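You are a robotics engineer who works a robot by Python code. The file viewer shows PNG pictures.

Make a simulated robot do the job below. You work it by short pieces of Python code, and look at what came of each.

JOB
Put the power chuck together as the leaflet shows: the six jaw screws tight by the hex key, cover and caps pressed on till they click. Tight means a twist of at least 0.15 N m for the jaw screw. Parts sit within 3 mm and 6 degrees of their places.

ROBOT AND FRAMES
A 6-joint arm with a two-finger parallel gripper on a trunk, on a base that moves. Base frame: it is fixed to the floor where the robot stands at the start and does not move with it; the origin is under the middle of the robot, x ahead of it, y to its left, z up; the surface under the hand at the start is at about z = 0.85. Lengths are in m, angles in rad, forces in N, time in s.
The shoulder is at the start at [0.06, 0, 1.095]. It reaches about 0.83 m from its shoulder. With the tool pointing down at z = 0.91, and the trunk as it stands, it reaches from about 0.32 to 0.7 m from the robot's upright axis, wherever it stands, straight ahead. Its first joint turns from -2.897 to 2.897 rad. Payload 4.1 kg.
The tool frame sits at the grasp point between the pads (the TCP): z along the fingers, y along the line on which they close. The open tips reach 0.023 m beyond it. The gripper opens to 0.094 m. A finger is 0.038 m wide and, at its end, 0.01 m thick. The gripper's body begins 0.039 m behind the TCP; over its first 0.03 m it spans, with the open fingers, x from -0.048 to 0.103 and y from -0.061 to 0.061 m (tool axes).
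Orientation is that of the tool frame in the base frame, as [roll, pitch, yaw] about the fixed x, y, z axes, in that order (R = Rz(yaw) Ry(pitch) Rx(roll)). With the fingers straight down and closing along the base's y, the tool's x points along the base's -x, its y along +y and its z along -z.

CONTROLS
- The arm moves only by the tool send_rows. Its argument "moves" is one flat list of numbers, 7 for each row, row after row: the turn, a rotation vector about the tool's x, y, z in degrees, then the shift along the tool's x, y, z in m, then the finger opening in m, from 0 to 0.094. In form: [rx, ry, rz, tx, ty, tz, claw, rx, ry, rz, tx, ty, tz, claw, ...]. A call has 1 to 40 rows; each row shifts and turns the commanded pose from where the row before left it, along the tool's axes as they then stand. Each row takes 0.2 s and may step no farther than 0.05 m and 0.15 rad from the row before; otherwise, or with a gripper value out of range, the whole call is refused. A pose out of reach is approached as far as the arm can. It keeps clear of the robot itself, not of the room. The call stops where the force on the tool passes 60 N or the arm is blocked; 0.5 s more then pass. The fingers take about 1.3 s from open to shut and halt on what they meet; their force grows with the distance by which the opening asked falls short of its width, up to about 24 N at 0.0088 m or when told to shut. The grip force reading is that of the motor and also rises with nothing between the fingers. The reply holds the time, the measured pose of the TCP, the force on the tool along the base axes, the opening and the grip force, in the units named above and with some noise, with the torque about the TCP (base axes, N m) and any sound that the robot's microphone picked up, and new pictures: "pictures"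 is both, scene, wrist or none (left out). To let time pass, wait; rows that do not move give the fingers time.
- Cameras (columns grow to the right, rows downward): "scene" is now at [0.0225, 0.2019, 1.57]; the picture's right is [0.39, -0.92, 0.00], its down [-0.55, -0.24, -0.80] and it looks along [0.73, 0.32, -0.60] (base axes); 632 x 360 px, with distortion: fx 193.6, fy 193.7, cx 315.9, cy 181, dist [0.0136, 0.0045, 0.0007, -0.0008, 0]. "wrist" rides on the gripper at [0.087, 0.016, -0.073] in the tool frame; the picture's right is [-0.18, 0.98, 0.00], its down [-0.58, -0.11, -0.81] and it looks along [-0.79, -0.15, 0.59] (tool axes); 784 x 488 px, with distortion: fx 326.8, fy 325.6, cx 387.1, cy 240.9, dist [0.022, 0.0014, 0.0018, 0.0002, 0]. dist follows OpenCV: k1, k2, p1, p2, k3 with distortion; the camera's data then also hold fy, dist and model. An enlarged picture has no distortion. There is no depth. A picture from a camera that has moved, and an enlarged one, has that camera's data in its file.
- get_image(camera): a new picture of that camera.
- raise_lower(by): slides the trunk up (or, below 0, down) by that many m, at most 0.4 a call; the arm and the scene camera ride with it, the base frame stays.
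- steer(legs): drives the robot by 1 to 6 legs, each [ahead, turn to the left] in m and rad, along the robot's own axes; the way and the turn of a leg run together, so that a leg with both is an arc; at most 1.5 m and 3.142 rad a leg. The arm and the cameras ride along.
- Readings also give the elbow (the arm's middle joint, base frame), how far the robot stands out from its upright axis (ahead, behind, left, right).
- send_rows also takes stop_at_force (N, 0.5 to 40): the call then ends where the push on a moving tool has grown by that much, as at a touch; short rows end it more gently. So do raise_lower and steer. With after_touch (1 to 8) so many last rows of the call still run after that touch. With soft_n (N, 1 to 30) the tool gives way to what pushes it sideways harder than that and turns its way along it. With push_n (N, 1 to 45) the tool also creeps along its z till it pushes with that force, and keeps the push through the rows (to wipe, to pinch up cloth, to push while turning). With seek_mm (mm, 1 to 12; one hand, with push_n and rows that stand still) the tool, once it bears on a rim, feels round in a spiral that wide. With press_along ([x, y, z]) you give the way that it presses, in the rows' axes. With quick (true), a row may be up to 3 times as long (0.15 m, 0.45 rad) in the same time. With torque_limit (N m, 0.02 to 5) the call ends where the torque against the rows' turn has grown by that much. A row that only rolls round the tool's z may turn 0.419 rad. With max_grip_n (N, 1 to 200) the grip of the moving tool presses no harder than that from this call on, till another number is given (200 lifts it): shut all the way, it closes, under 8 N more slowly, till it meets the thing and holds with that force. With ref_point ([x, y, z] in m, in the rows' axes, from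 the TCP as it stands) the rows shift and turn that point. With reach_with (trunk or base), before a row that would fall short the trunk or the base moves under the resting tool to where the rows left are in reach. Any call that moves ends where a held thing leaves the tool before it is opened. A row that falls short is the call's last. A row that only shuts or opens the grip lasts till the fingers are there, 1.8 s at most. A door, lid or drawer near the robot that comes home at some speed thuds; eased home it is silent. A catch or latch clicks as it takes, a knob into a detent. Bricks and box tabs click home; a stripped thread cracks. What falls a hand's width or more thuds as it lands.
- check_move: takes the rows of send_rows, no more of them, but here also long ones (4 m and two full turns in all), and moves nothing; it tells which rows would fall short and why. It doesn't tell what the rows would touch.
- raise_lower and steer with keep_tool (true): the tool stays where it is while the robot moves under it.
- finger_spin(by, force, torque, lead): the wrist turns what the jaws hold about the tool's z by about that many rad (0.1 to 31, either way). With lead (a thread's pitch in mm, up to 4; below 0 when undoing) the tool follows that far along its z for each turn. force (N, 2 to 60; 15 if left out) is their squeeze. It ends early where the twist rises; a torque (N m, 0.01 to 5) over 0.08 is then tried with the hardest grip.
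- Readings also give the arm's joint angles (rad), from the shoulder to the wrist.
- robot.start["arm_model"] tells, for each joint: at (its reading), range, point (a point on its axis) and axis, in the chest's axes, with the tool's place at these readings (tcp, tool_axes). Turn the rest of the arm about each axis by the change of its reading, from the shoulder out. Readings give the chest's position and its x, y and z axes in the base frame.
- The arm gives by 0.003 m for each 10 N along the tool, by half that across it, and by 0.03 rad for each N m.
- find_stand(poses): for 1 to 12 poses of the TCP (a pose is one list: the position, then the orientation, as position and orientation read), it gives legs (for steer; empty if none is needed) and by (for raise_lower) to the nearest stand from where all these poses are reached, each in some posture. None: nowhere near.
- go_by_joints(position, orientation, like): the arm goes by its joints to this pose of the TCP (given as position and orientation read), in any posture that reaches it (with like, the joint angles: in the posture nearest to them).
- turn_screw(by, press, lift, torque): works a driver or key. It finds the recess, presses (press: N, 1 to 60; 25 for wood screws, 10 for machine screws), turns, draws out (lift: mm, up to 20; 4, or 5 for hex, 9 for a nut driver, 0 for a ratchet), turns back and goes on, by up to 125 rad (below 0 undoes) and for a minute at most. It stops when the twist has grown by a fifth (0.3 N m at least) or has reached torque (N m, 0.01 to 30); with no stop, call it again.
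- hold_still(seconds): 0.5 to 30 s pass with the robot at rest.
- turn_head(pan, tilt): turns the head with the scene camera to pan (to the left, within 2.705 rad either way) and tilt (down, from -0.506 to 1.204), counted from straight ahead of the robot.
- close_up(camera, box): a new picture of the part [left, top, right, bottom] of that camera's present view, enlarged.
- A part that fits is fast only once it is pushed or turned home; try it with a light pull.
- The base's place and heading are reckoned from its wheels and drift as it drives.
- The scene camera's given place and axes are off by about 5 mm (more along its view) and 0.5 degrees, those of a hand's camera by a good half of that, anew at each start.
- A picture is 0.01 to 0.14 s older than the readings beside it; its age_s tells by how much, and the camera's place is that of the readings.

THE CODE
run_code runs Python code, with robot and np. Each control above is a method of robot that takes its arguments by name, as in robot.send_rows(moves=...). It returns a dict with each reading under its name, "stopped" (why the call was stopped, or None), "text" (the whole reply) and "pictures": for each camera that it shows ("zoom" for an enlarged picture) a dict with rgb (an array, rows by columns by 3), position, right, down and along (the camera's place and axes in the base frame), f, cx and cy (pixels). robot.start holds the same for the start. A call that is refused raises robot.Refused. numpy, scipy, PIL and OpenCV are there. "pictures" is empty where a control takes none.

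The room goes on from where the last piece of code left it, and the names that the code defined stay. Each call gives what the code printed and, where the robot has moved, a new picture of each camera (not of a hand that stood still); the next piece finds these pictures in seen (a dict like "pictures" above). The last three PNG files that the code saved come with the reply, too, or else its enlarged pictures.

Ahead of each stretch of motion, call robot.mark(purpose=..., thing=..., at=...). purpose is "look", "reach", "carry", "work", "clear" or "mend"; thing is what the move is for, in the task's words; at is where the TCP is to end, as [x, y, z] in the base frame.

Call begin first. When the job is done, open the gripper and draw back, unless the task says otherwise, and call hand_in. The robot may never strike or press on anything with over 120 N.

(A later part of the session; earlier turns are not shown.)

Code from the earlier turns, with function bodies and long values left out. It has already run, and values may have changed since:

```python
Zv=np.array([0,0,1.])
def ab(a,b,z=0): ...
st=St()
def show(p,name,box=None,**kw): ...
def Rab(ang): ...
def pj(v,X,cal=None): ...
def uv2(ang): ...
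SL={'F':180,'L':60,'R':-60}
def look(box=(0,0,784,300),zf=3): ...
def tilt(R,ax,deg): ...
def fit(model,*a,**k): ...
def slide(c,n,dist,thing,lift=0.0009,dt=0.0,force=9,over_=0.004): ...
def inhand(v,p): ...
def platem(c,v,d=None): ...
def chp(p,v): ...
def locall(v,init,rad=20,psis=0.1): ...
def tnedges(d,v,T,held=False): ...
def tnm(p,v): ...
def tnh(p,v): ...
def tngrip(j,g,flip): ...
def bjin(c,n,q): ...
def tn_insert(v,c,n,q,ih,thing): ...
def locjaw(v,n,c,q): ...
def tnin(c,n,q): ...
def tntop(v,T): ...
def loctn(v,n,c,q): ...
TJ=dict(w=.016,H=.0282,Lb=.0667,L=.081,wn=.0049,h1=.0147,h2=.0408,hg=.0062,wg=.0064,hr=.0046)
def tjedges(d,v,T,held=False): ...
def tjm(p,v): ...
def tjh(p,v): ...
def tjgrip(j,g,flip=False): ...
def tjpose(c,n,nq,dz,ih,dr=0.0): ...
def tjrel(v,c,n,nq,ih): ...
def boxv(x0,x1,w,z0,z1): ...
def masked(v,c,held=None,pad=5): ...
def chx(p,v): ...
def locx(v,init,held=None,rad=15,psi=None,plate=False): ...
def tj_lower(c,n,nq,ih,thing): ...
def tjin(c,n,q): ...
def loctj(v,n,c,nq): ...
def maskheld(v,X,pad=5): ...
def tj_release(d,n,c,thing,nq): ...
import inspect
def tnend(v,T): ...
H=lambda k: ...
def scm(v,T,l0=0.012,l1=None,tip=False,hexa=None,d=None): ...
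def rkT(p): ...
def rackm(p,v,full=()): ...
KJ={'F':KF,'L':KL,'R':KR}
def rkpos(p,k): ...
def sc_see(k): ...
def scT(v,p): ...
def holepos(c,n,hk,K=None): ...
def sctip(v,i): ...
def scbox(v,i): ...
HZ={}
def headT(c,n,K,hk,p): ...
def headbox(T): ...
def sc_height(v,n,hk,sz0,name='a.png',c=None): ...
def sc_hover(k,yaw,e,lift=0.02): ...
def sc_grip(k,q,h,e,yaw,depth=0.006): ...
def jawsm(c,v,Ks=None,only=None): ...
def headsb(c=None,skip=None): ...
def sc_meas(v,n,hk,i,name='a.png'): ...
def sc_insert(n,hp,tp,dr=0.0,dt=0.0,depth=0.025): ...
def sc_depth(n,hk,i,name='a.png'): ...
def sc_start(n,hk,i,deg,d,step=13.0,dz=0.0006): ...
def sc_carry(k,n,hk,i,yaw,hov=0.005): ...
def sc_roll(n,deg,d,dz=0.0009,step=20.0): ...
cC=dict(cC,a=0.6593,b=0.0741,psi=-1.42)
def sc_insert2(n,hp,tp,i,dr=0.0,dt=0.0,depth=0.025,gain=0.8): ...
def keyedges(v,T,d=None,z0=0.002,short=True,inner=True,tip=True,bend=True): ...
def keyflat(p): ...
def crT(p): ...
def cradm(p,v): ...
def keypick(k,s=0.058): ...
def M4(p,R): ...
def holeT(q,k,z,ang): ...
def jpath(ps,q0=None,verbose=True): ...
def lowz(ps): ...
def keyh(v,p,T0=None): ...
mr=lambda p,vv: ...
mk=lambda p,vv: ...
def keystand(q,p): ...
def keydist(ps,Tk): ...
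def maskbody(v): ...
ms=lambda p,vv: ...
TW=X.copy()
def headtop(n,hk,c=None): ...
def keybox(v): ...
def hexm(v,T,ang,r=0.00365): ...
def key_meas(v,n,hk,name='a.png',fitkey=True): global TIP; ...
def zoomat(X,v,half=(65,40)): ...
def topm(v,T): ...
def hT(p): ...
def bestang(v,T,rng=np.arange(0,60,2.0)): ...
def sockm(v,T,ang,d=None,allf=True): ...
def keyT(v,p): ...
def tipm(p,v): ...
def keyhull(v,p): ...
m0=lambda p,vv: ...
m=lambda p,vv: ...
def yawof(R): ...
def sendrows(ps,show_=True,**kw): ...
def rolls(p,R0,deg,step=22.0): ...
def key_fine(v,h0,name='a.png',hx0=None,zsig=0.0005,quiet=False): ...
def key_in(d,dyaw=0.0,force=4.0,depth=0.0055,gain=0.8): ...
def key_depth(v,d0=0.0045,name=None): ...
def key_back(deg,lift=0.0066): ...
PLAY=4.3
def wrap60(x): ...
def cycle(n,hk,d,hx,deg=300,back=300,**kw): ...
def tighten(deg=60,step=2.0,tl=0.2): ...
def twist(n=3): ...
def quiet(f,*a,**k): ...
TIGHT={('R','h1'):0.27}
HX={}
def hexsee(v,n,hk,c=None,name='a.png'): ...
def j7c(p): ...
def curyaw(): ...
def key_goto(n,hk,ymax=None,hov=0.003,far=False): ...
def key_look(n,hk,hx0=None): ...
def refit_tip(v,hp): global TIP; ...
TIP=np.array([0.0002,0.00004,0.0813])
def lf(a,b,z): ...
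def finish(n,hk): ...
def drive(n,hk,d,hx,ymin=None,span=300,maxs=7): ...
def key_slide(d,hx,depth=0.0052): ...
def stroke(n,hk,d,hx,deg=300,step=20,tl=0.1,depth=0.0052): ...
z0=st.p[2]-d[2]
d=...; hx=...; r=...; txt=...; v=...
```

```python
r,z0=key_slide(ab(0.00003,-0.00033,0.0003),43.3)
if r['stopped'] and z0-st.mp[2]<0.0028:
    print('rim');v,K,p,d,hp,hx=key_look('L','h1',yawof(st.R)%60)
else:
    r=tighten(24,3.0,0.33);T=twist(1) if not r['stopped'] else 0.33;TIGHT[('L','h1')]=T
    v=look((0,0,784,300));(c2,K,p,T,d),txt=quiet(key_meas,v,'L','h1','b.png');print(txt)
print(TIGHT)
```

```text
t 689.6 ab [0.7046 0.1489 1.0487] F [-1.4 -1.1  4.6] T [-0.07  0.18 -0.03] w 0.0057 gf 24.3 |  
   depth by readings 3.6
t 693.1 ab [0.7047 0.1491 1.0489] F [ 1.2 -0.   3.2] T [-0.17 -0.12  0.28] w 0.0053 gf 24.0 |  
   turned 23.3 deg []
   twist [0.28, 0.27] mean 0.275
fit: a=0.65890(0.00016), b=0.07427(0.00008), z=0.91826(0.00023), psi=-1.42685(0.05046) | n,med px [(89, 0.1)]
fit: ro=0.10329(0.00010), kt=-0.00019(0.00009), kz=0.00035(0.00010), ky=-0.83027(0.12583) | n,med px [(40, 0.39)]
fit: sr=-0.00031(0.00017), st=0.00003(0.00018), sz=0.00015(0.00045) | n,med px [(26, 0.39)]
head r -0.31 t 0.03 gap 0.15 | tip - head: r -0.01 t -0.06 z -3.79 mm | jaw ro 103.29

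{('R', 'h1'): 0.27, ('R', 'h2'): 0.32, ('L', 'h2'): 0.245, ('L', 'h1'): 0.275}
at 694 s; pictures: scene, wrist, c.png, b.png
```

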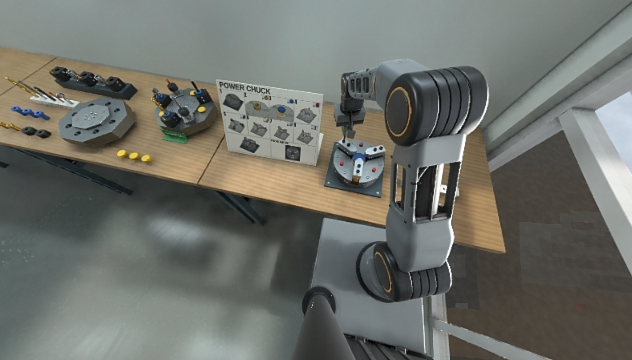

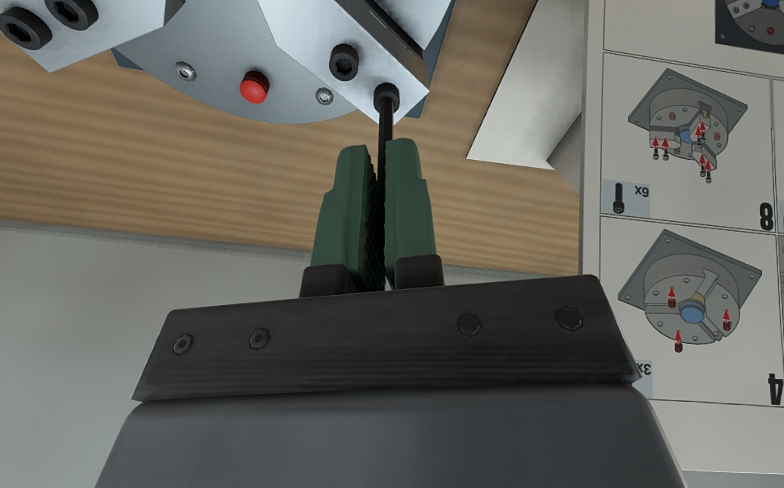

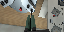

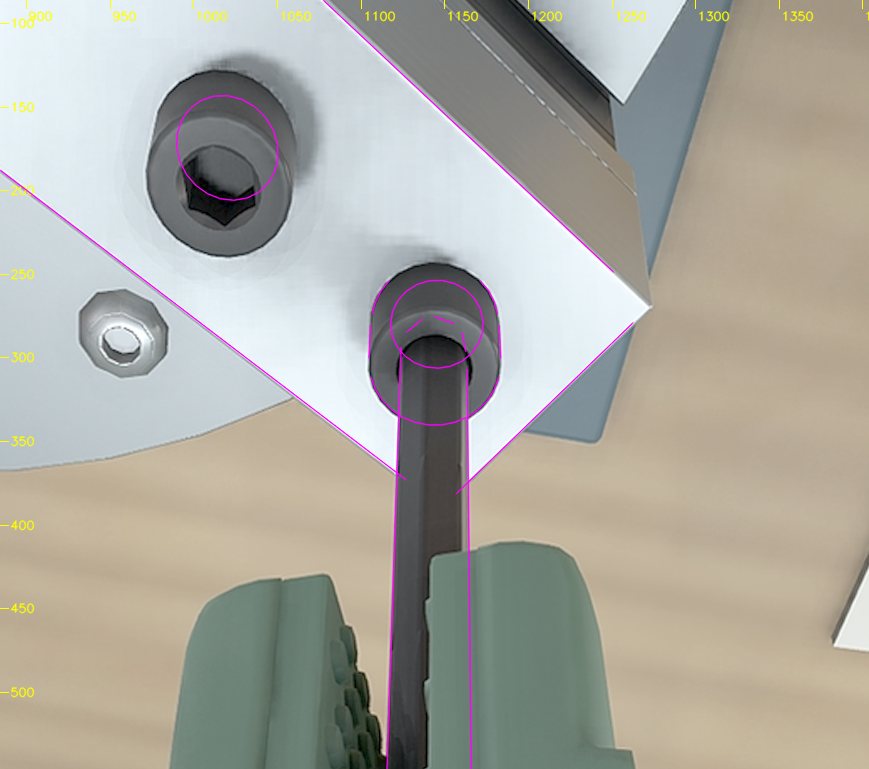

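```python
HZ[('L','h1')]['sz']=0.0;HZ[('F','h2')]=dict(sr=0.0,st=0.0002,sz=0.0017)
ps,tg=key_goto('F','h2',far=True)
robot.mark(purpose='carry',thing='hex key',at=[float(x) for x in tg])
r=sendrows(ps);print(r['joint angles'])
v,K,p,d,hp,hx=key_look('F','h2',HX[('F','h2')])
```

```text
yaw 205.5 -> 357.5 clearance [0.129 0.092 0.068 0.28 ] tip [[0.7041, 0.1491, 0.9677], [0.7041, 0.1491, 0.9742], [0.7041, 0.149, 0.9832], [0.6945, 0.1423, 0.9832], [0.6752, 0.1288, 0.9832], [0.6559, 0.1154, 0.9832], [0.6367, 0.1019, 0.9832], [0.6174, 0.0884, 0.9832], [0.5981, 0.075, 0.9762]]
t 697.0 ab [0.5975 0.0777 1.057 ] F [-0.1  0.2 -0.9] T [0.04 0.03 0.01] w 0.0055 gf 23.9 |  
[-0.284, 0.22, 0.0, 2.161, 0.0, 0.768, -2.784]
    head r 0.38 t 0.44 gap 2.26 | tip - head: r 1.91 t -1.36 z 2.01 mm | jaw ro 100.72
    tip-head [-1.52  1.32  1.95] key yaw 356.5 (56.5) hex scan 58 (0.50/0.22) fit 57.3 head [0.5984 0.0763 0.9733]
at 697 s; pictures: scene, wrist, c.png, b.png, a.png
```

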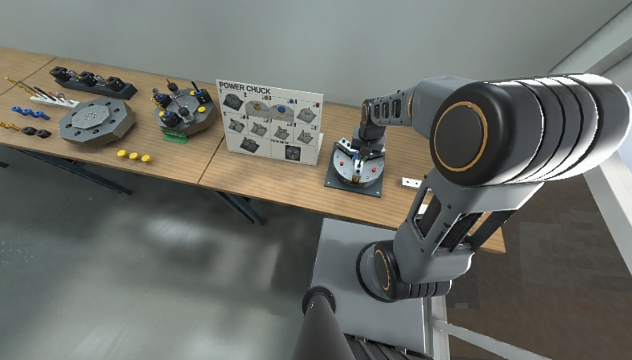

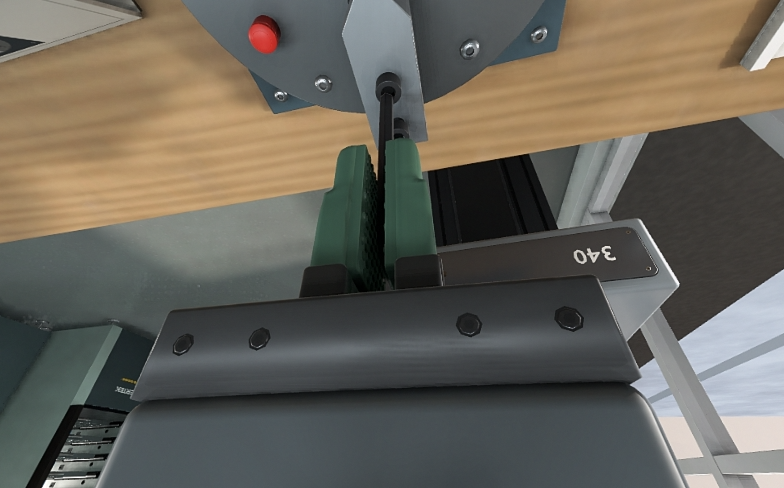

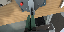

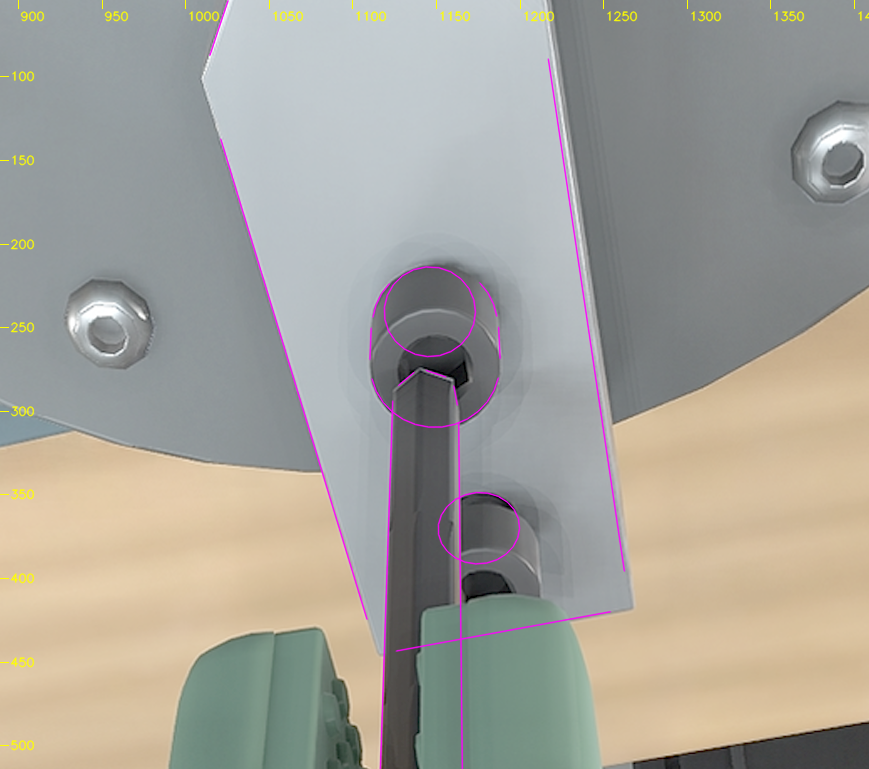

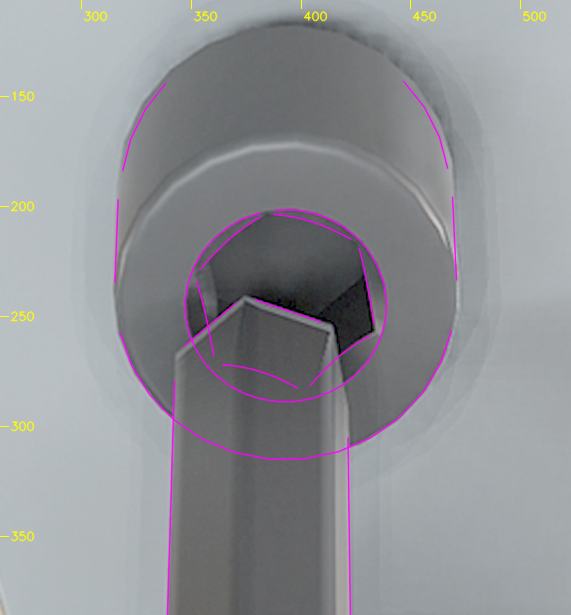

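```python
def center(n,hk,d,hx):
    if np.hypot(d[0],d[1])<0.0009 or d[2]<0.0008: return d,hx
    r=sendrows([(st.p-np.r_[d[:2],0]*0.9-Zv*max(0,d[2]-0.0014),tilt(st.R,Zv,wrap60(hx-yawof(st.R))),0.0)])
    v,K,p,d,hp,hx2=key_look(n,hk,hx);return d,(hx2 if abs(wrap60(hx2-hx))<2.5 else hx)
def drive(n,hk,d,hx,ymin=None,span=300,maxs=8):
    robot.mark(purpose='work',thing='jaw screw, by the hex key',at=[float(x) for x in st.p-Zv*0.006]);c=j7c(st.p);ymin=ymin or c-160
    for it in range(maxs):
        d,hx=center(n,hk,d,hx)
        g=HZ[(n,hk)]['sz'];dy=wrap60(hx-yawof(st.R));deg=curyaw()+dy-ymin-PLAY;near=g-deg*0.00125/360<0.0004
        print('stroke %d: gap %.2f deg %.0f %s'%(it,g*1e3,deg,'slow' if near else ''));j0=st.r['joint angles'][6]
        s=stroke(n,hk,d*[0.8,0.8,1],hx,deg,step=13 if near else 21,tl=0.2 if near else 0.1)
        if s=='out':
            v,K,p,d,hp,_=key_look(n,hk,hx)
            if np.hypot(d[0],d[1])>0.0013 or abs(d[2])>0.0008: return 'out'
            s=stroke(n,hk,d*[0.8,0.8,1],hx,deg,step=13 if near else 21,tl=0.2 if near else 0.1)
            if s=='out': return s
        turned=np.degrees(st.r['joint angles'][6]-j0)+dy-PLAY;HZ[(n,hk)]['sz']=g-turned*0.00125/360;print('   turned %.0f'%turned)
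        if s=='stop':
            if not near: return 'early stop'
            s=finish(n,hk)
            if s!='room': return s
        T=st.r['torque'][2]
        if s=='ok' and T>0.13: return 'seating at stroke end'
        need=(HZ[(n,hk)]['sz']+0.0004)/0.00125*360+70;back=int(min(span,max(120,60*np.ceil(need/60))))
        key_back(back,lift=0.0064);v,K,p,d,hp,hx=key_look(n,hk,yawof(st.R)%60)
        HZ[(n,hk)].update(sr=0.5*(p['sr']+HZ[(n,hk)]['sr']),st=0.5*(p['st']+HZ[(n,hk)]['st']));KJ[n].update(ro=0.5*(KJ[n]['ro']+K['ro']),kt=0.5*(KJ[n]['kt']+K['kt']),ky=0.5*(KJ[n]['ky']+K['ky']))
        if np.hypot(d[0],d[1])>0.002 or abs(wrap60(hx-yawof(st.R)))>4: return 'check'
    return 'more'
HZ[('F','h2')]=dict(sr=0.0002,st=0.0003,sz=0.0019)
print(drive('F','h2',d,hx),TIGHT)
v=look((0,0,784,300));(c2,K,p,T,d),txt=quiet(key_meas,v,'F','h2','b.png');print(txt)
```

```text
t 697.4 ab [0.5995 0.0763 1.057 ] F [ 0.8  0.2 -0.5] T [-0.    0.02  0.01] w 0.0055 gf 24.2 |  
    head r 0.28 t 0.44 gap 2.34 | tip - head: r 0.34 t 0.25 z 1.68 mm | jaw ro 100.82
    tip-head [-0.01 -0.31  1.63] key yaw 357.5 (57.5) hex scan 58 (0.31/0.18) fit 57.7 head [0.5985 0.0763 0.974 ]
stroke 0: gap 1.90 deg 316 
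t 698.8 ab [0.5997 0.0763 1.0514] F [0.5 0.5 0.5] T [ 0.01 -0.04 -0.01] w 0.0055 gf 24.6 |  
   depth by readings 3.9
t 702.6 ab [0.5985 0.076  1.0509] F [ 1.2 -0.9  0.2] T [-0.04 -0.01  0.01] w 0.0055 gf 23.9 |  
   turned 317
t 706.5 ab [0.5994 0.0753 1.0562] F [ 0.1 -0.4 -1.2] T [ 0.02 -0.02  0.01] w 0.0055 gf 24.0 |  
    head r 0.88 t 0.35 gap 1.57 | tip - head: r -0.03 t 0.02 z 1.45 mm | jaw ro 100.74
    tip-head [ 0.46 -0.2   1.44] key yaw 341.2 (41.2) hex scan 44 (0.49/0.25) fit 42.1 head [0.5982 0.076  0.9733]
stroke 1: gap 0.80 deg 301 slow
t 707.8 ab [0.5994 0.0761 1.0502] F [-0.  -0.5 -1. ] T [-0.04  0.02  0.01] w 0.0055 gf 24.1 |  
   depth by readings 4.4
t 713.3 ab [0.5992 0.0761 1.0503] F [-1.6 -1.  -2. ] T [-0.03 -0.05  0.05] w 0.0055 gf 23.7 |  
   turned 300
t 715.6 ab [0.5986 0.0764 1.0559] F [-0.6  0.2 -0.9] T [ 0.01 -0.    0.01] w 0.0055 gf 24.0 |  
    head r 0.63 t 0.39 gap -0.34 | tip - head: r 1.25 t -0.80 z 3.94 mm | jaw ro 101.09
    tip-head [-1.    0.69  3.65] key yaw 161.8 (41.8) hex scan 42 (0.65/0.43) fit 42.5 head [0.5987 0.0759 0.9713]
t 716.1 ab [0.5999 0.0753 1.0549] F [-0.3  0.1  0.9] T [-0.02  0.01  0.04] w 0.0055 gf 24.3 |  
    head r 0.63 t 0.38 gap -0.35 | tip - head: r -0.45 t 0.13 z 2.06 mm | jaw ro 100.99
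    tip-head [ 0.44 -0.16  1.8 ] key yaw 162.4 (42.4) hex scan 42 (0.57/0.32) fit 41.2 head [0.5982 0.0758 0.9711]
stroke 2: gap -0.24 deg 120 slow
t 717.0 ab [0.6004 0.0753 1.0541] F [ 0.5 -0.7 -0.2] T [ 0.01 -0.05  0.03] w 0.0055 gf 24.3 | stopped in row 2: the force on the tool changed by as much as was asked; the commanded pose now lies on the ro 
   depth by readings -1.8
NOT IN
    head r 0.65 t 0.38 gap -0.37 | tip - head: r -0.64 t 0.27 z 0.88 mm | jaw ro 101.08
    tip-head [ 0.61 -0.32  0.66] key yaw 161.4 (41.4) hex scan 42 (0.60/0.37) fit 41.5 head [0.5986 0.0755 0.9718]
t 719.0 ab [0.5994 0.0759 1.0489] F [-0.1  0.2  0.3] T [-0.02 -0.    0.  ] w 0.0055 gf 24.2 |  
   depth by readings 4.3
t 721.5 ab [0.5984 0.0754 1.0483] F [-0.4 -0.4  3. ] T [-0.02  0.04  0.02] w 0.0055 gf 23.6 |  
   turned 119
t 723.6 ab [0.598  0.0753 1.0544] F [0.2 0.  0.4] T [ 0.01 -0.02  0.01] w 0.0055 gf 24.0 |  
    head r 0.78 t 0.47 gap -0.83 | tip - head: r 1.00 t -0.65 z 1.94 mm | jaw ro 101.08
    tip-head [-0.79  0.57  1.49] key yaw 161.3 (41.3) hex scan 48 (0.52/0.36) fit 45.3 head [0.5983 0.0752 0.9712]
check {('R', 'h1'): 0.27, ('R', 'h2'): 0.32, ('L', 'h2'): 0.245, ('L', 'h1'): 0.275}
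fit: a=0.65944(0.00004), b=0.07378(0.00002), z=0.91943(0.00007), psi=-1.37671(0.02422) | n,med px [(227, 0.31)]
fit: ro=0.10108(0.00006), kt=-0.00052(0.00008), kz=0.00032(0.00009), ky=-0.36871(0.11124) | n,med px [(48, 0.21)]
fit: sr=0.00078(0.00025), st=0.00047(0.00014), sz=-0.00083(0.00044) | n,med px [(26, 0.58)]
head r 0.78 t 0.47 gap -0.83 | tip - head: r 1.00 t -0.65 z 1.94 mm | jaw ro 101.08
at 724 s; pictures: scene, wrist, a.png, c.png, b.png
```

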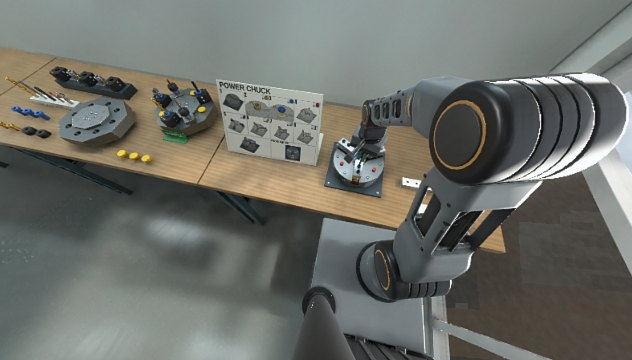

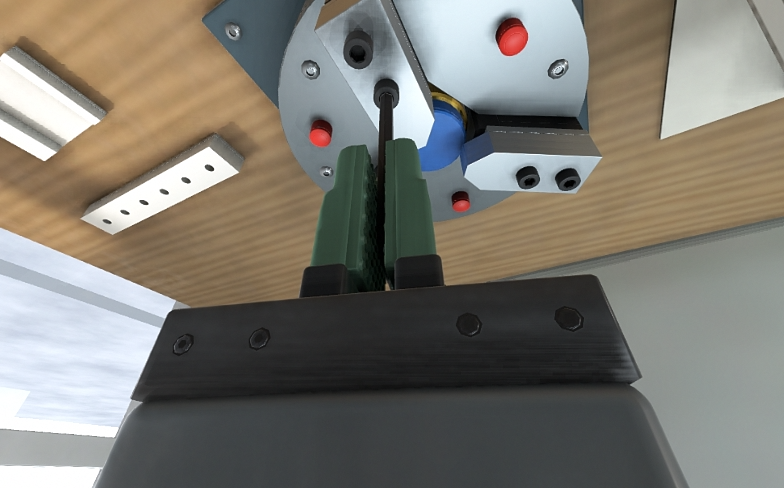

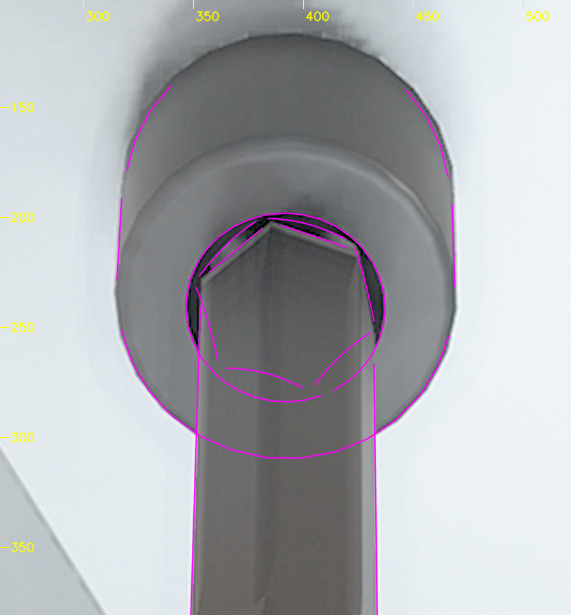

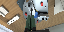

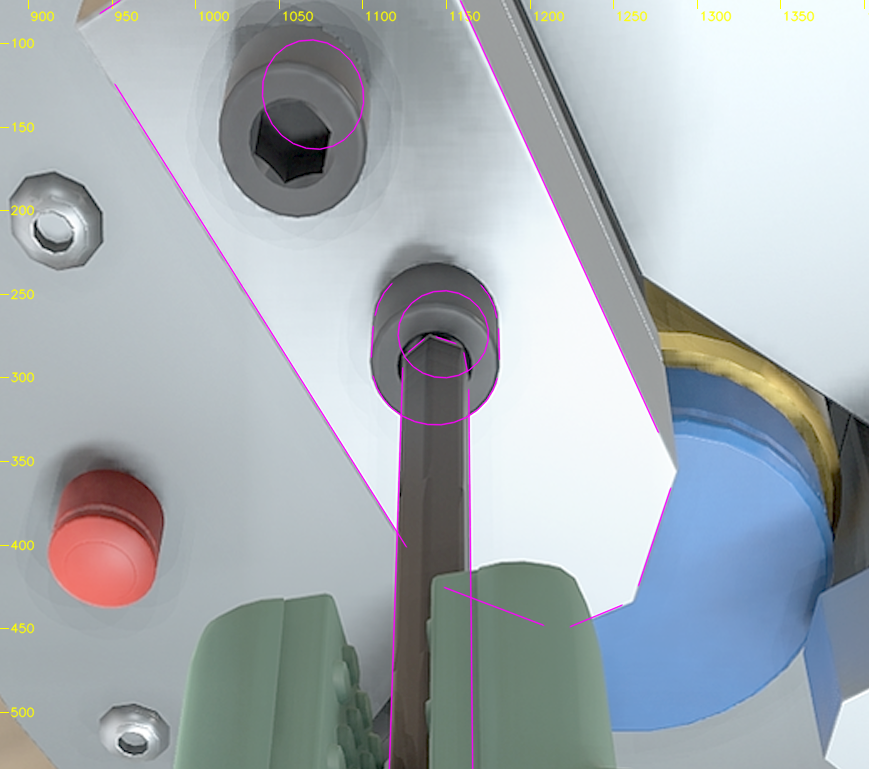

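```python
def key_meas(v,n,hk,name='a.png'):
    w=maskheld(v,keybox(v),4);w0=w
    for X_ in headsb(): w=maskheld(w,X_,10)
    c2=locx(w,cC,psi=cC['psi'],rad=15)
    mj=lambda p,vv:tjedges(TJ,vv,tjin(c2,n,p))
    K=fit(mj,dict(KJ[n]),['ro','kt','kz','ky'],[w],ks=(5,3,2),thr=1.2,prior={'kz':(0.0003,0.0001),'ky':(KJ[n]['ky'],0.5)})
    m=lambda p,vv:scm(vv,headT(c2,n,K,hk,p));h0=HZ[(n,hk)]
    p=fit(m,dict(h0),['sr','st','sz'],[w0],ks=(6,4,3,2),thr=1.0,prior={'sr':(h0['sr'],0.0003),'st':(h0['st'],0.0003),'sz':(max(h0['sz'],0),0.0006)})
    T=headT(c2,n,K,hk,p);tp=v['tp']+v['tR']@TIP;u,t=uv2(SL[n]+c2['psi']);d=tp-T[:3,3]
    print('head r %.2f t %.2f gap %.2f | tip - head: r %.2f t %.2f z %.2f mm | jaw ro %.2f'%(p['sr']*1e3,p['st']*1e3,p['sz']*1e3,d@u*1e3,d@t*1e3,d[2]*1e3,K['ro']*1e3))
    Tk=M4(v['tp'],v['tR'])@TW;x=pj(v,T[:3,3])[0]
    show(v,name,box=[x[0]-260,max(0,x[1]-220),x[0]+260,x[1]+240],size=1000,gamma=0.55,lines=[pj(v,L) for L in m(p,v)+mj(K,v)+keyedges(v,Tk,short=False,inner=False)])
    return c2,K,p,T,d
HZ[('F','h2')]=dict(sr=0.0009,st=0.0004,sz=0.0002);KJ['F'].update(ro=0.1010,kt=-0.0005,ky=-0.35)
v,K,p,d,hp,hx=key_look('F','h2',41.5)
p1=st.p+Zv*0.0012
r=sendrows([(p1,st.R,0.0)]+rolls(p1,st.R,-120,23))
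v,K,p,d,hp,hx=key_look('F','h2',41.5)
```

```text
head r 1.19 t 0.28 gap -0.12 | tip - head: r 0.59 t -0.45 z 1.23 mm | jaw ro 101.08
    tip-head [-0.52  0.4   0.88] key yaw 161.3 (41.3) hex scan 48 (0.62/0.41) fit 45.1 head [0.5977 0.0753 0.9716]
t 725.7 ab [0.5984 0.0756 1.0551] F [-0.7 -0.2  1.1] T [ 0.03 -0.04 -0.01] w 0.0055 gf 24.0 |  
    head r 1.31 t 0.34 gap 0.49 | tip - head: r 0.18 t -0.08 z 1.41 mm | jaw ro 101.09
    tip-head [-0.1  -0.28  1.42] key yaw 281.2 (41.2) hex scan 42 (0.49/0.36) fit 45.4 head [0.5979 0.0756 0.9722]
at 726 s; pictures: scene, wrist, c.png, b.png, a.png
```

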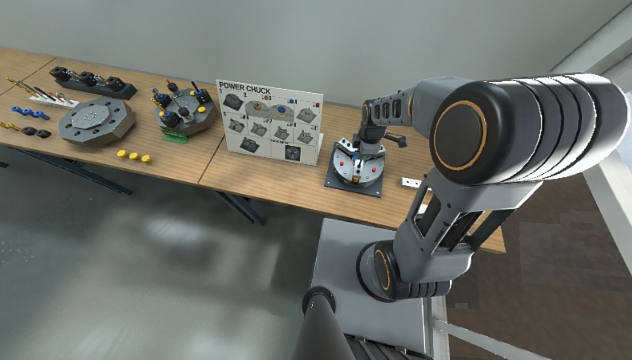

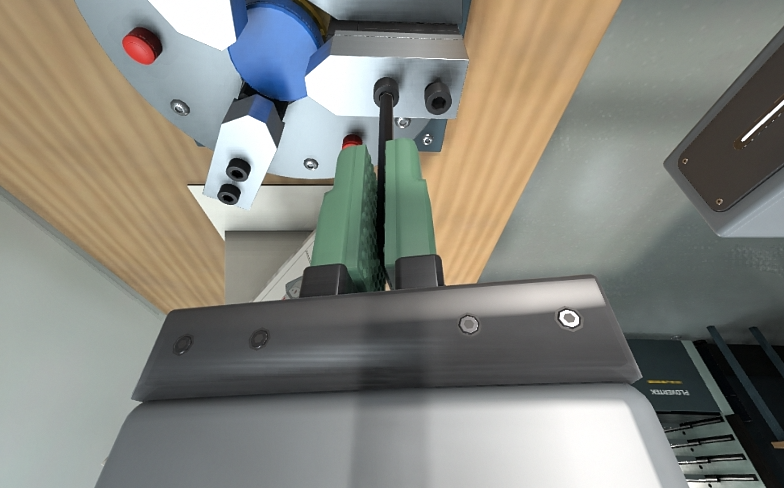

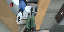

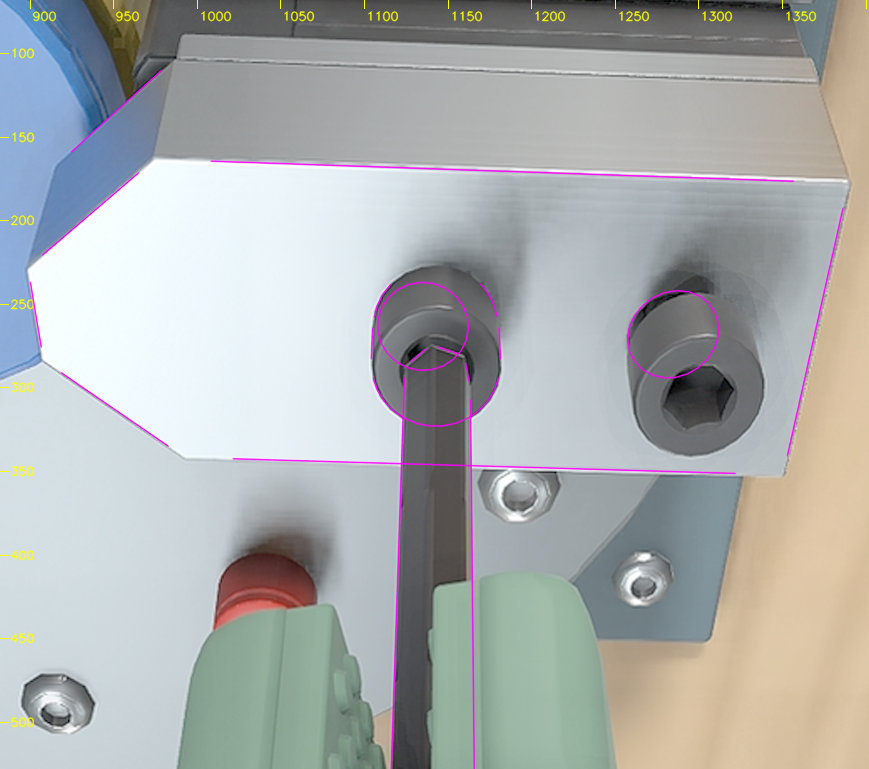

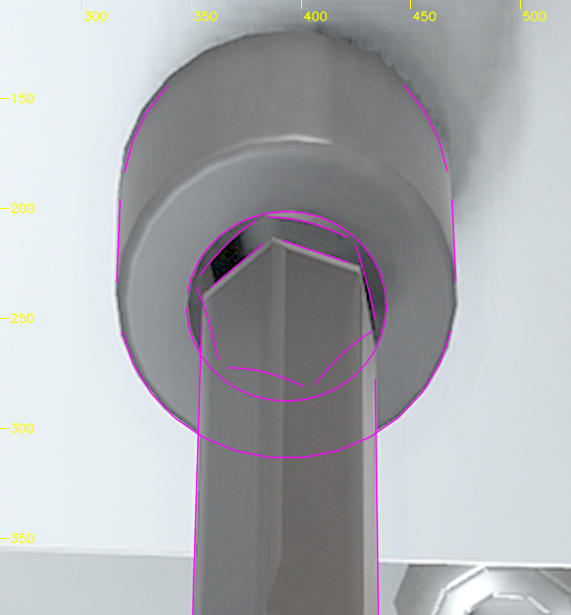

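```python
HZ[('F','h2')]=dict(sr=0.0013,st=0.0003,sz=0.0003)
print(drive('F','h2',d,42.2,maxs=2),TIGHT)
v=look((0,0,784,300));(c2,K,p,T,d),txt=quiet(key_meas,v,'F','h2','b.png');print(txt)
```

```text
stroke 0: gap 0.30 deg 241 slow
t 727.0 ab [0.5987 0.0759 1.0493] F [ 0.6 -1.1  0.4] T [-0.03  0.    0.01] w 0.0055 gf 23.7 |  
   depth by readings 4.2
t 730.2 ab [0.598  0.0754 1.0487] F [-0.1 -0.3 -0.6] T [-0.04  0.03 -0.01] w 0.0055 gf 24.1 | stopped in row 11: the torque grew by the amount asked; the commanded pose is now the measured one 
   turned 120
t 731.6 ab [0.5983 0.0757 1.0489] F [ 0.7 -0.3 -3.1] T [-0.08 -0.03  0.22] w 0.0055 gf 24.1 |  
   turned 7.0 deg []
   twist [0.22, 0.2] mean 0.210
t 733.5 ab [0.5981 0.0761 1.0492] F [-0.  -3.6  0.6] T [-0.12 -0.03  0.32] w 0.0055 gf 24.3 |  
   turned 10.7 deg []
   twist [0.32, 0.26] mean 0.290
tight {('R', 'h1'): 0.27, ('R', 'h2'): 0.32, ('L', 'h2'): 0.245, ('L', 'h1'): 0.275, ('F', 'h2'): 0.29000000000000004}
fit: a=0.65935(0.00007), b=0.07435(0.00005), z=0.91954(0.00009), psi=-1.37678(0.03166) | n,med px [(142, 0.43)]
fit: ro=0.10112(0.00005), kt=-0.00050(0.00008), kz=0.00033(0.00009), ky=-0.66895(0.11325) | n,med px [(48, 0.37)]
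fit: sr=0.00132(0.00015), st=0.00014(0.00016), sz=0.00006(0.00040) | n,med px [(26, 0.32)]
head r 1.32 t 0.14 gap 0.06 | tip - head: r 0.30 t 0.25 z -4.20 mm | jaw ro 101.12
at 734 s; pictures: scene, wrist, c.png, b.png
```

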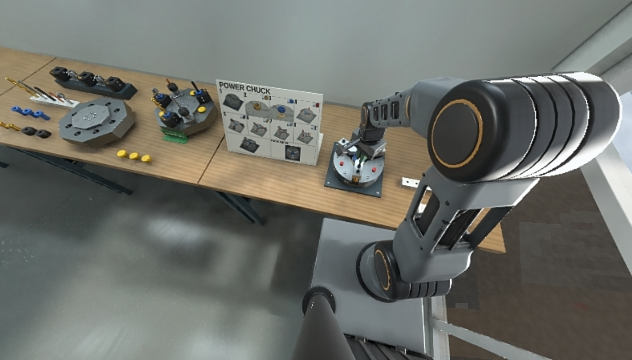

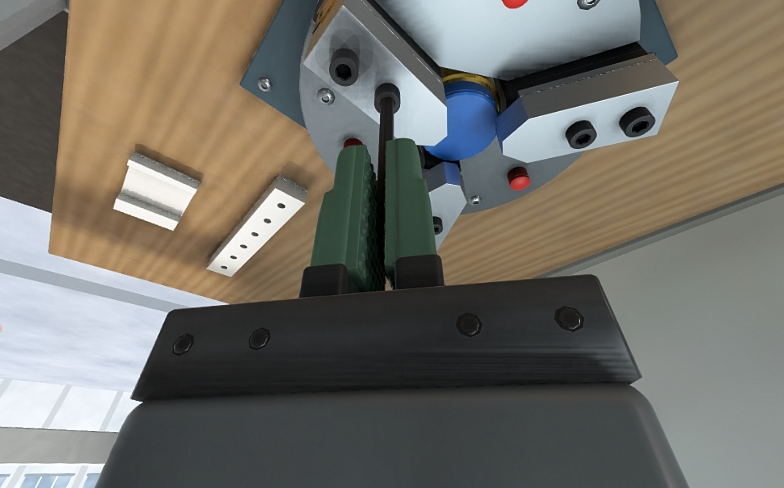

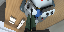

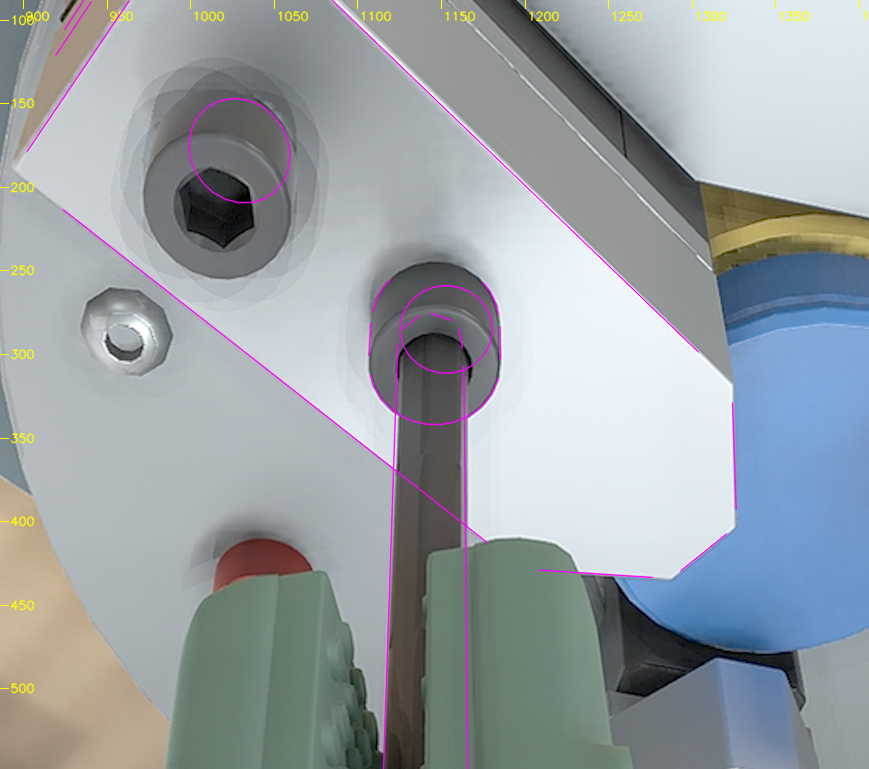

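```python
KJ['F'].update(ro=0.1011,kt=-0.0005,ky=-0.5);HZ[('F','h1')]=dict(sr=0.0013,st=0.0003,sz=0.0043);HZ[('F','h2')]['sz']=0.0
h=hexsee(v,'F','h1',c2,None)
ps,tg=key_goto('F','h1')
robot.mark(purpose='carry',thing='hex key',at=[float(x) for x in tg])
r=sendrows(ps);print(r['joint angles'])
v,K,p,d,hp,hx=key_look('F','h1',HX[('F','h1')])
```

```text
F h1 hex scan 14 (1.11/0.44) fit 13.4 [0.5718 0.0767 0.9758]
yaw 146.1 -> 313.4 clearance [0.239 0.209 0.184 0.386] tip [[0.5976, 0.0762, 0.9684], [0.5976, 0.0762, 0.9749], [0.5976, 0.0762, 0.9803], [0.5889, 0.0764, 0.9803], [0.5715, 0.0769, 0.9788]]
t 736.9 ab [0.5728 0.0776 1.061 ] F [ 0.7 -0.6  0.2] T [ 0.01  0.03 -0.04] w 0.0055 gf 23.6 |  
[-0.305, 0.145, 0.0, 2.25, 0.003, 0.745, -2.007]
    head r 1.05 t 0.02 gap 4.64 | tip - head: r -0.82 t -0.12 z 3.65 mm | jaw ro 101.60
    tip-head [0.67 0.33 3.31] key yaw 313.1 (13.1) hex scan 16 (0.81/0.42) fit 14.0 head [0.5716 0.077  0.9759]
at 737 s; pictures: scene, wrist, c.png, b.png, a.png
```

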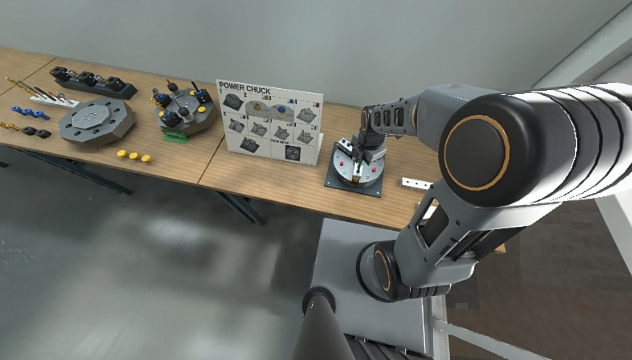

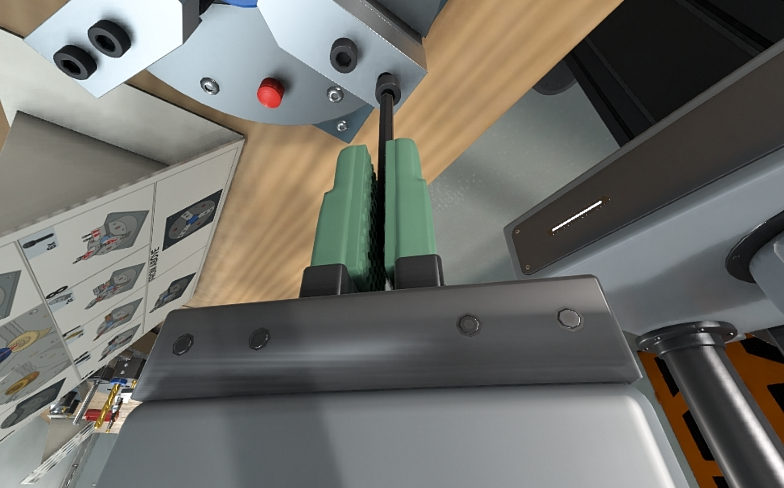

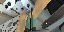

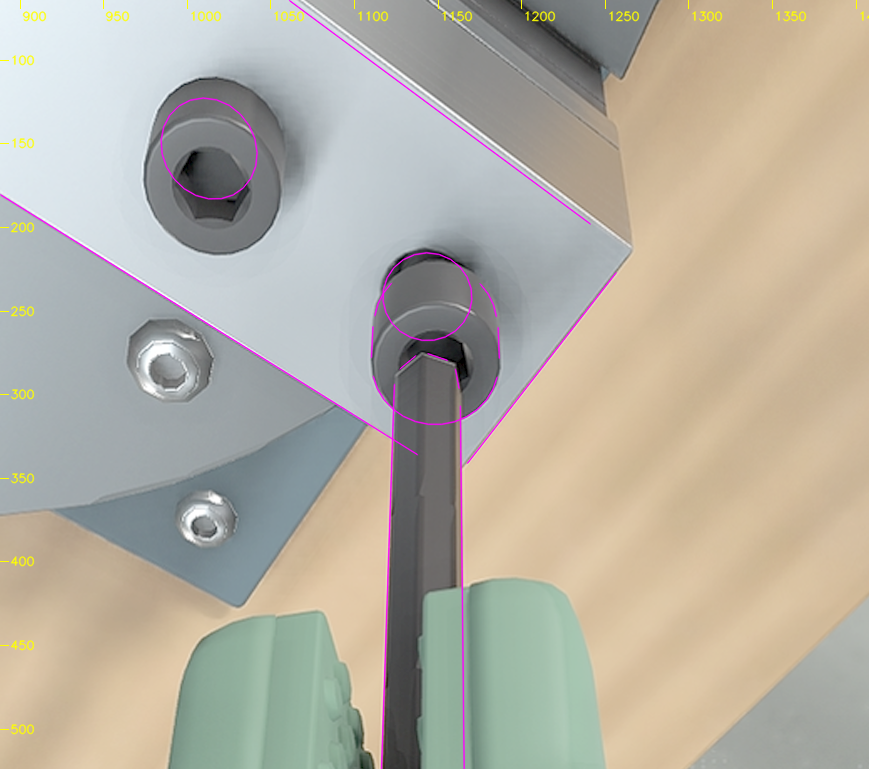

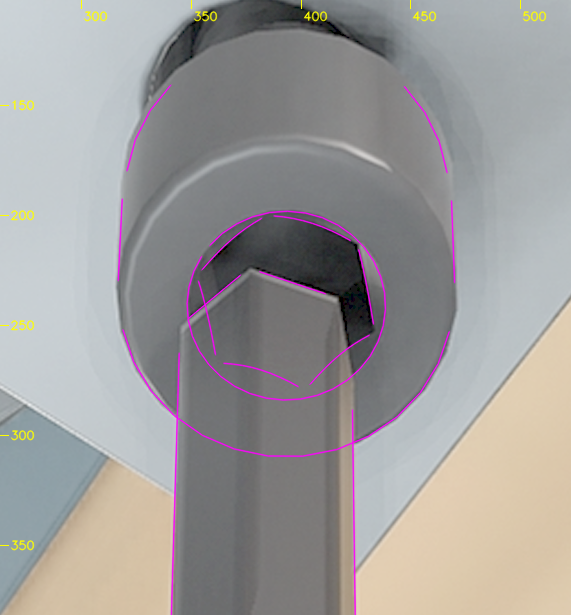

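```python
src=inspect.getsource(drive).replace("back=int(min(span,max(120,60*np.ceil(need/60))))","back=int(min(span,max(240,60*np.ceil(need/60))))").replace("near=g-deg*0.00125/360<0.0004","near=g-deg*0.00125/360<0.0003");exec(src)
HZ[('F','h1')]=dict(sr=0.0012,st=0.0002,sz=0.0044)
print(drive('F','h1',d,13.8),TIGHT)
v=look((0,0,784,300));(c2,K,p,T,d),txt=quiet(key_meas,v,'F','h1','b.png');print(txt)
```

```text
stroke 0: gap 4.40 deg 271 
t 738.6 ab [0.5721 0.0772 1.0535] F [0.3 0.9 1.1] T [0.02 0.01 0.03] w 0.0055 gf 23.5 | stopped in row 5: the force on the tool changed by as much as was asked; the commanded pose now lies on the ro 
   depth by readings 3.7
t 742.0 ab [0.5719 0.076  1.0529] F [-0.  -0.3 -2.4] T [-0.03  0.01  0.03] w 0.0055 gf 23.9 |  
   turned 271
t 745.9 ab [0.5719 0.076  1.0598] F [0.1 0.4 0.4] T [ 0.03 -0.01 -0.03] w 0.0055 gf 23.6 |  
    head r 1.08 t 0.06 gap 3.46 | tip - head: r 0.11 t -0.19 z 3.44 mm | jaw ro 101.41
    tip-head [-0.07  0.2   3.27] key yaw 342.6 (42.6) hex scan 44 (0.69/0.32) fit 43.2 head [0.5723 0.0764 0.9751]
stroke 1: gap 3.46 deg 301 
t 747.1 ab [0.572  0.0763 1.0527] F [-0.7 -0.2  1. ] T [0.02 0.04 0.  ] w 0.0055 gf 23.7 |  
   depth by readings 3.7
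t 750.9 ab [0.5718 0.076  1.0517] F [-0.4 -0.5  0.1] T [-0.03  0.   -0.01] w 0.0055 gf 24.2 |  
   turned 301
t 754.7 ab [0.5715 0.0772 1.0579] F [0.5 0.1 0.9] T [-0.01  0.04  0.04] w 0.0055 gf 24.1 |  
    head r 1.05 t 0.04 gap 2.45 | tip - head: r 0.10 t -0.17 z 2.60 mm | jaw ro 101.82
    tip-head [-0.06  0.25  2.29] key yaw 342.8 (42.8) hex scan 42 (0.70/0.33) fit 42.4 head [0.5722 0.0768 0.9742]
stroke 2: gap 2.42 deg 300 
t 755.7 ab [0.5713 0.0777 1.056 ] F [-0.1  0.   0.9] T [-0.01 -0.02  0.03] w 0.0055 gf 24.0 | stopped in row 3: the force on the tool changed by as much as was asked; the commanded pose now lies on the ro 
   depth by readings -0.5
NOT IN
    head r 1.10 t 0.05 gap 2.49 | tip - head: r -0.24 t -0.13 z 1.63 mm | jaw ro 101.77
    tip-head [0.12 0.26 1.3 ] key yaw 342.6 (42.6) hex scan 42 (0.28/0.17) fit 43.4 head [0.5712 0.0774 0.9731]
out {('R', 'h1'): 0.27, ('R', 'h2'): 0.32, ('L', 'h2'): 0.245, ('L', 'h1'): 0.275, ('F', 'h2'): 0.29000000000000004}
fit: a=0.65920(0.00009), b=0.07494(0.00013), z=0.91822(0.00025), psi=-1.42525(0.05566) | n,med px [(83, 0.24)]
fit: ro=0.10177(0.00011), kt=-0.00062(0.00013), kz=0.00032(0.00010), ky=-0.92988(0.16442) | n,med px [(27, 0.17)]
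fit: sr=0.00110(0.00021), st=0.00005(0.00012), sz=0.00249(0.00042) | n,med px [(23, 0.41)]
head r 1.10 t 0.05 gap 2.49 | tip - head: r -0.24 t -0.13 z 1.63 mm | jaw ro 101.77
at 756 s; pictures: scene, wrist, a.png, c.png, b.png
```

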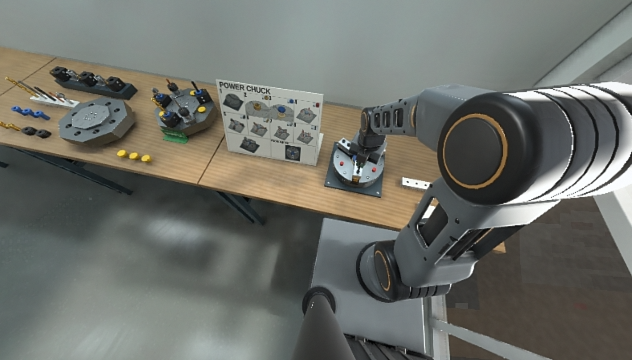

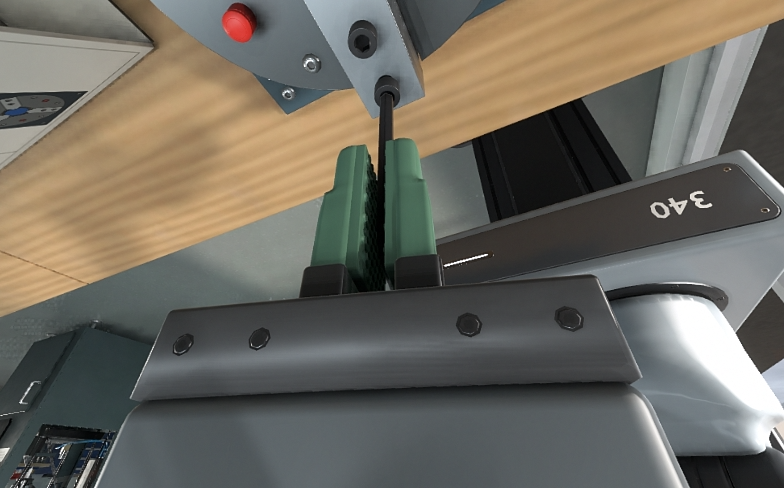

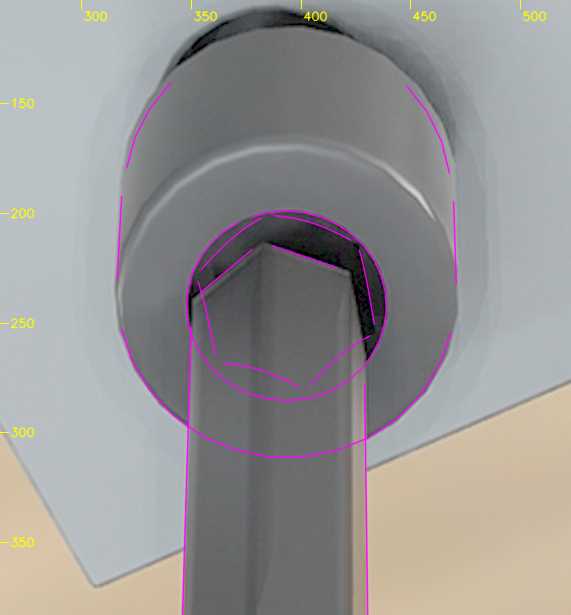

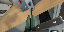

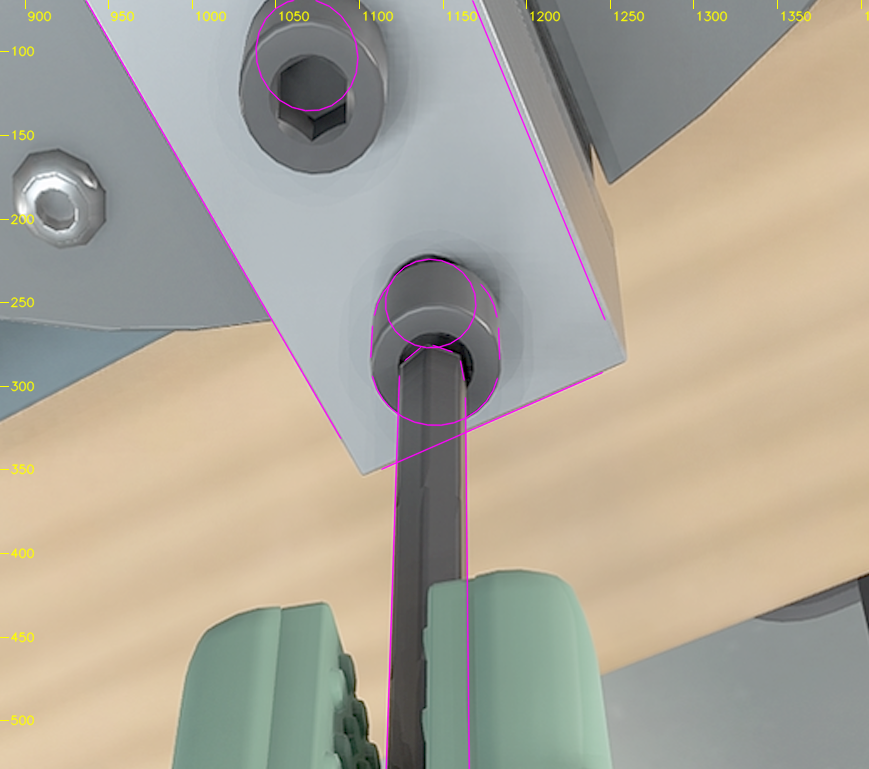

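```python
src=src.replace("if np.hypot(d[0],d[1])>0.0013 or abs(d[2])>0.0008: return 'out'","d=d-st.R[:,0]*0.56*(d[2]-0.0003);d[2]=0.0003\n            if np.hypot(d[0],d[1])>0.0013: return 'out'");exec(src)
print(drive('F','h1',ab(-0.00041,0.00043,0.0003),42.8),TIGHT)
v=look((0,0,784,300));(c2,K,p,T,d),txt=quiet(key_meas,v,'F','h1','b.png');print(txt)
```

```text
stroke 0: gap 2.42 deg 300 
t 757.7 ab [0.5717 0.0761 1.0523] F [-1.7  0.8  3.5] T [0.06 0.15 0.  ] w 0.0055 gf 24.0 |  
   depth by readings 3.1
t 761.4 ab [0.5719 0.0754 1.0503] F [-1.6  1.2 -3.3] T [0.05 0.16 0.02] w 0.0055 gf 23.7 |  
   turned 300
t 765.2 ab [0.5727 0.0764 1.0571] F [ 0.1 -0.7  0.6] T [-0.02  0.01  0.  ] w 0.0055 gf 24.3 |  
    head r 1.06 t 0.10 gap 1.34 | tip - head: r -0.81 t 0.26 z 3.54 mm | jaw ro 101.27
    tip-head [ 0.79 -0.14  3.21] key yaw 342.6 (42.6) hex scan 40 (0.74/0.36) fit 42.5 head [0.5717 0.0771 0.9722]
stroke 1: gap 1.38 deg 300 
t 766.8 ab [0.5724 0.076  1.0509] F [ 0.2 -0.8  0.6] T [-0.07  0.01  0.  ] w 0.0055 gf 24.4 | stopped in row 5: the force on the tool changed by as much as was asked; the commanded pose now lies on the ro 
   depth by readings 2.7
NOT IN
    head r 1.02 t 0.11 gap 1.32 | tip - head: r -0.61 t 0.23 z -3.63 mm | jaw ro 101.28
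    tip-head [ 0.75 -0.27 -3.94] key yaw 342.4 (42.4) hex scan 0 (0.00/0.00) fit 42.5 head [0.5719 0.0763 0.9735]
out {('R', 'h1'): 0.27, ('R', 'h2'): 0.32, ('L', 'h2'): 0.245, ('L', 'h1'): 0.275, ('F', 'h2'): 0.29000000000000004}
fit: a=0.65968(0.00009), b=0.07420(0.00013), z=0.91982(0.00024), psi=-1.43368(0.05524) | n,med px [(84, 0.27)]
fit: ro=0.10128(0.00011), kt=-0.00020(0.00011), kz=0.00031(0.00010), ky=-0.55328(0.14923) | n,med px [(24, 0.16)]
fit: sr=0.00102(0.00020), st=0.00011(0.00012), sz=0.00133(0.00041) | n,med px [(26, 0.48)]
head r 1.02 t 0.11 gap 1.33 | tip - head: r -0.60 t 0.23 z -3.65 mm | jaw ro 101.28
at 767 s; pictures: scene, wrist, a.png, c.png, b.png
```

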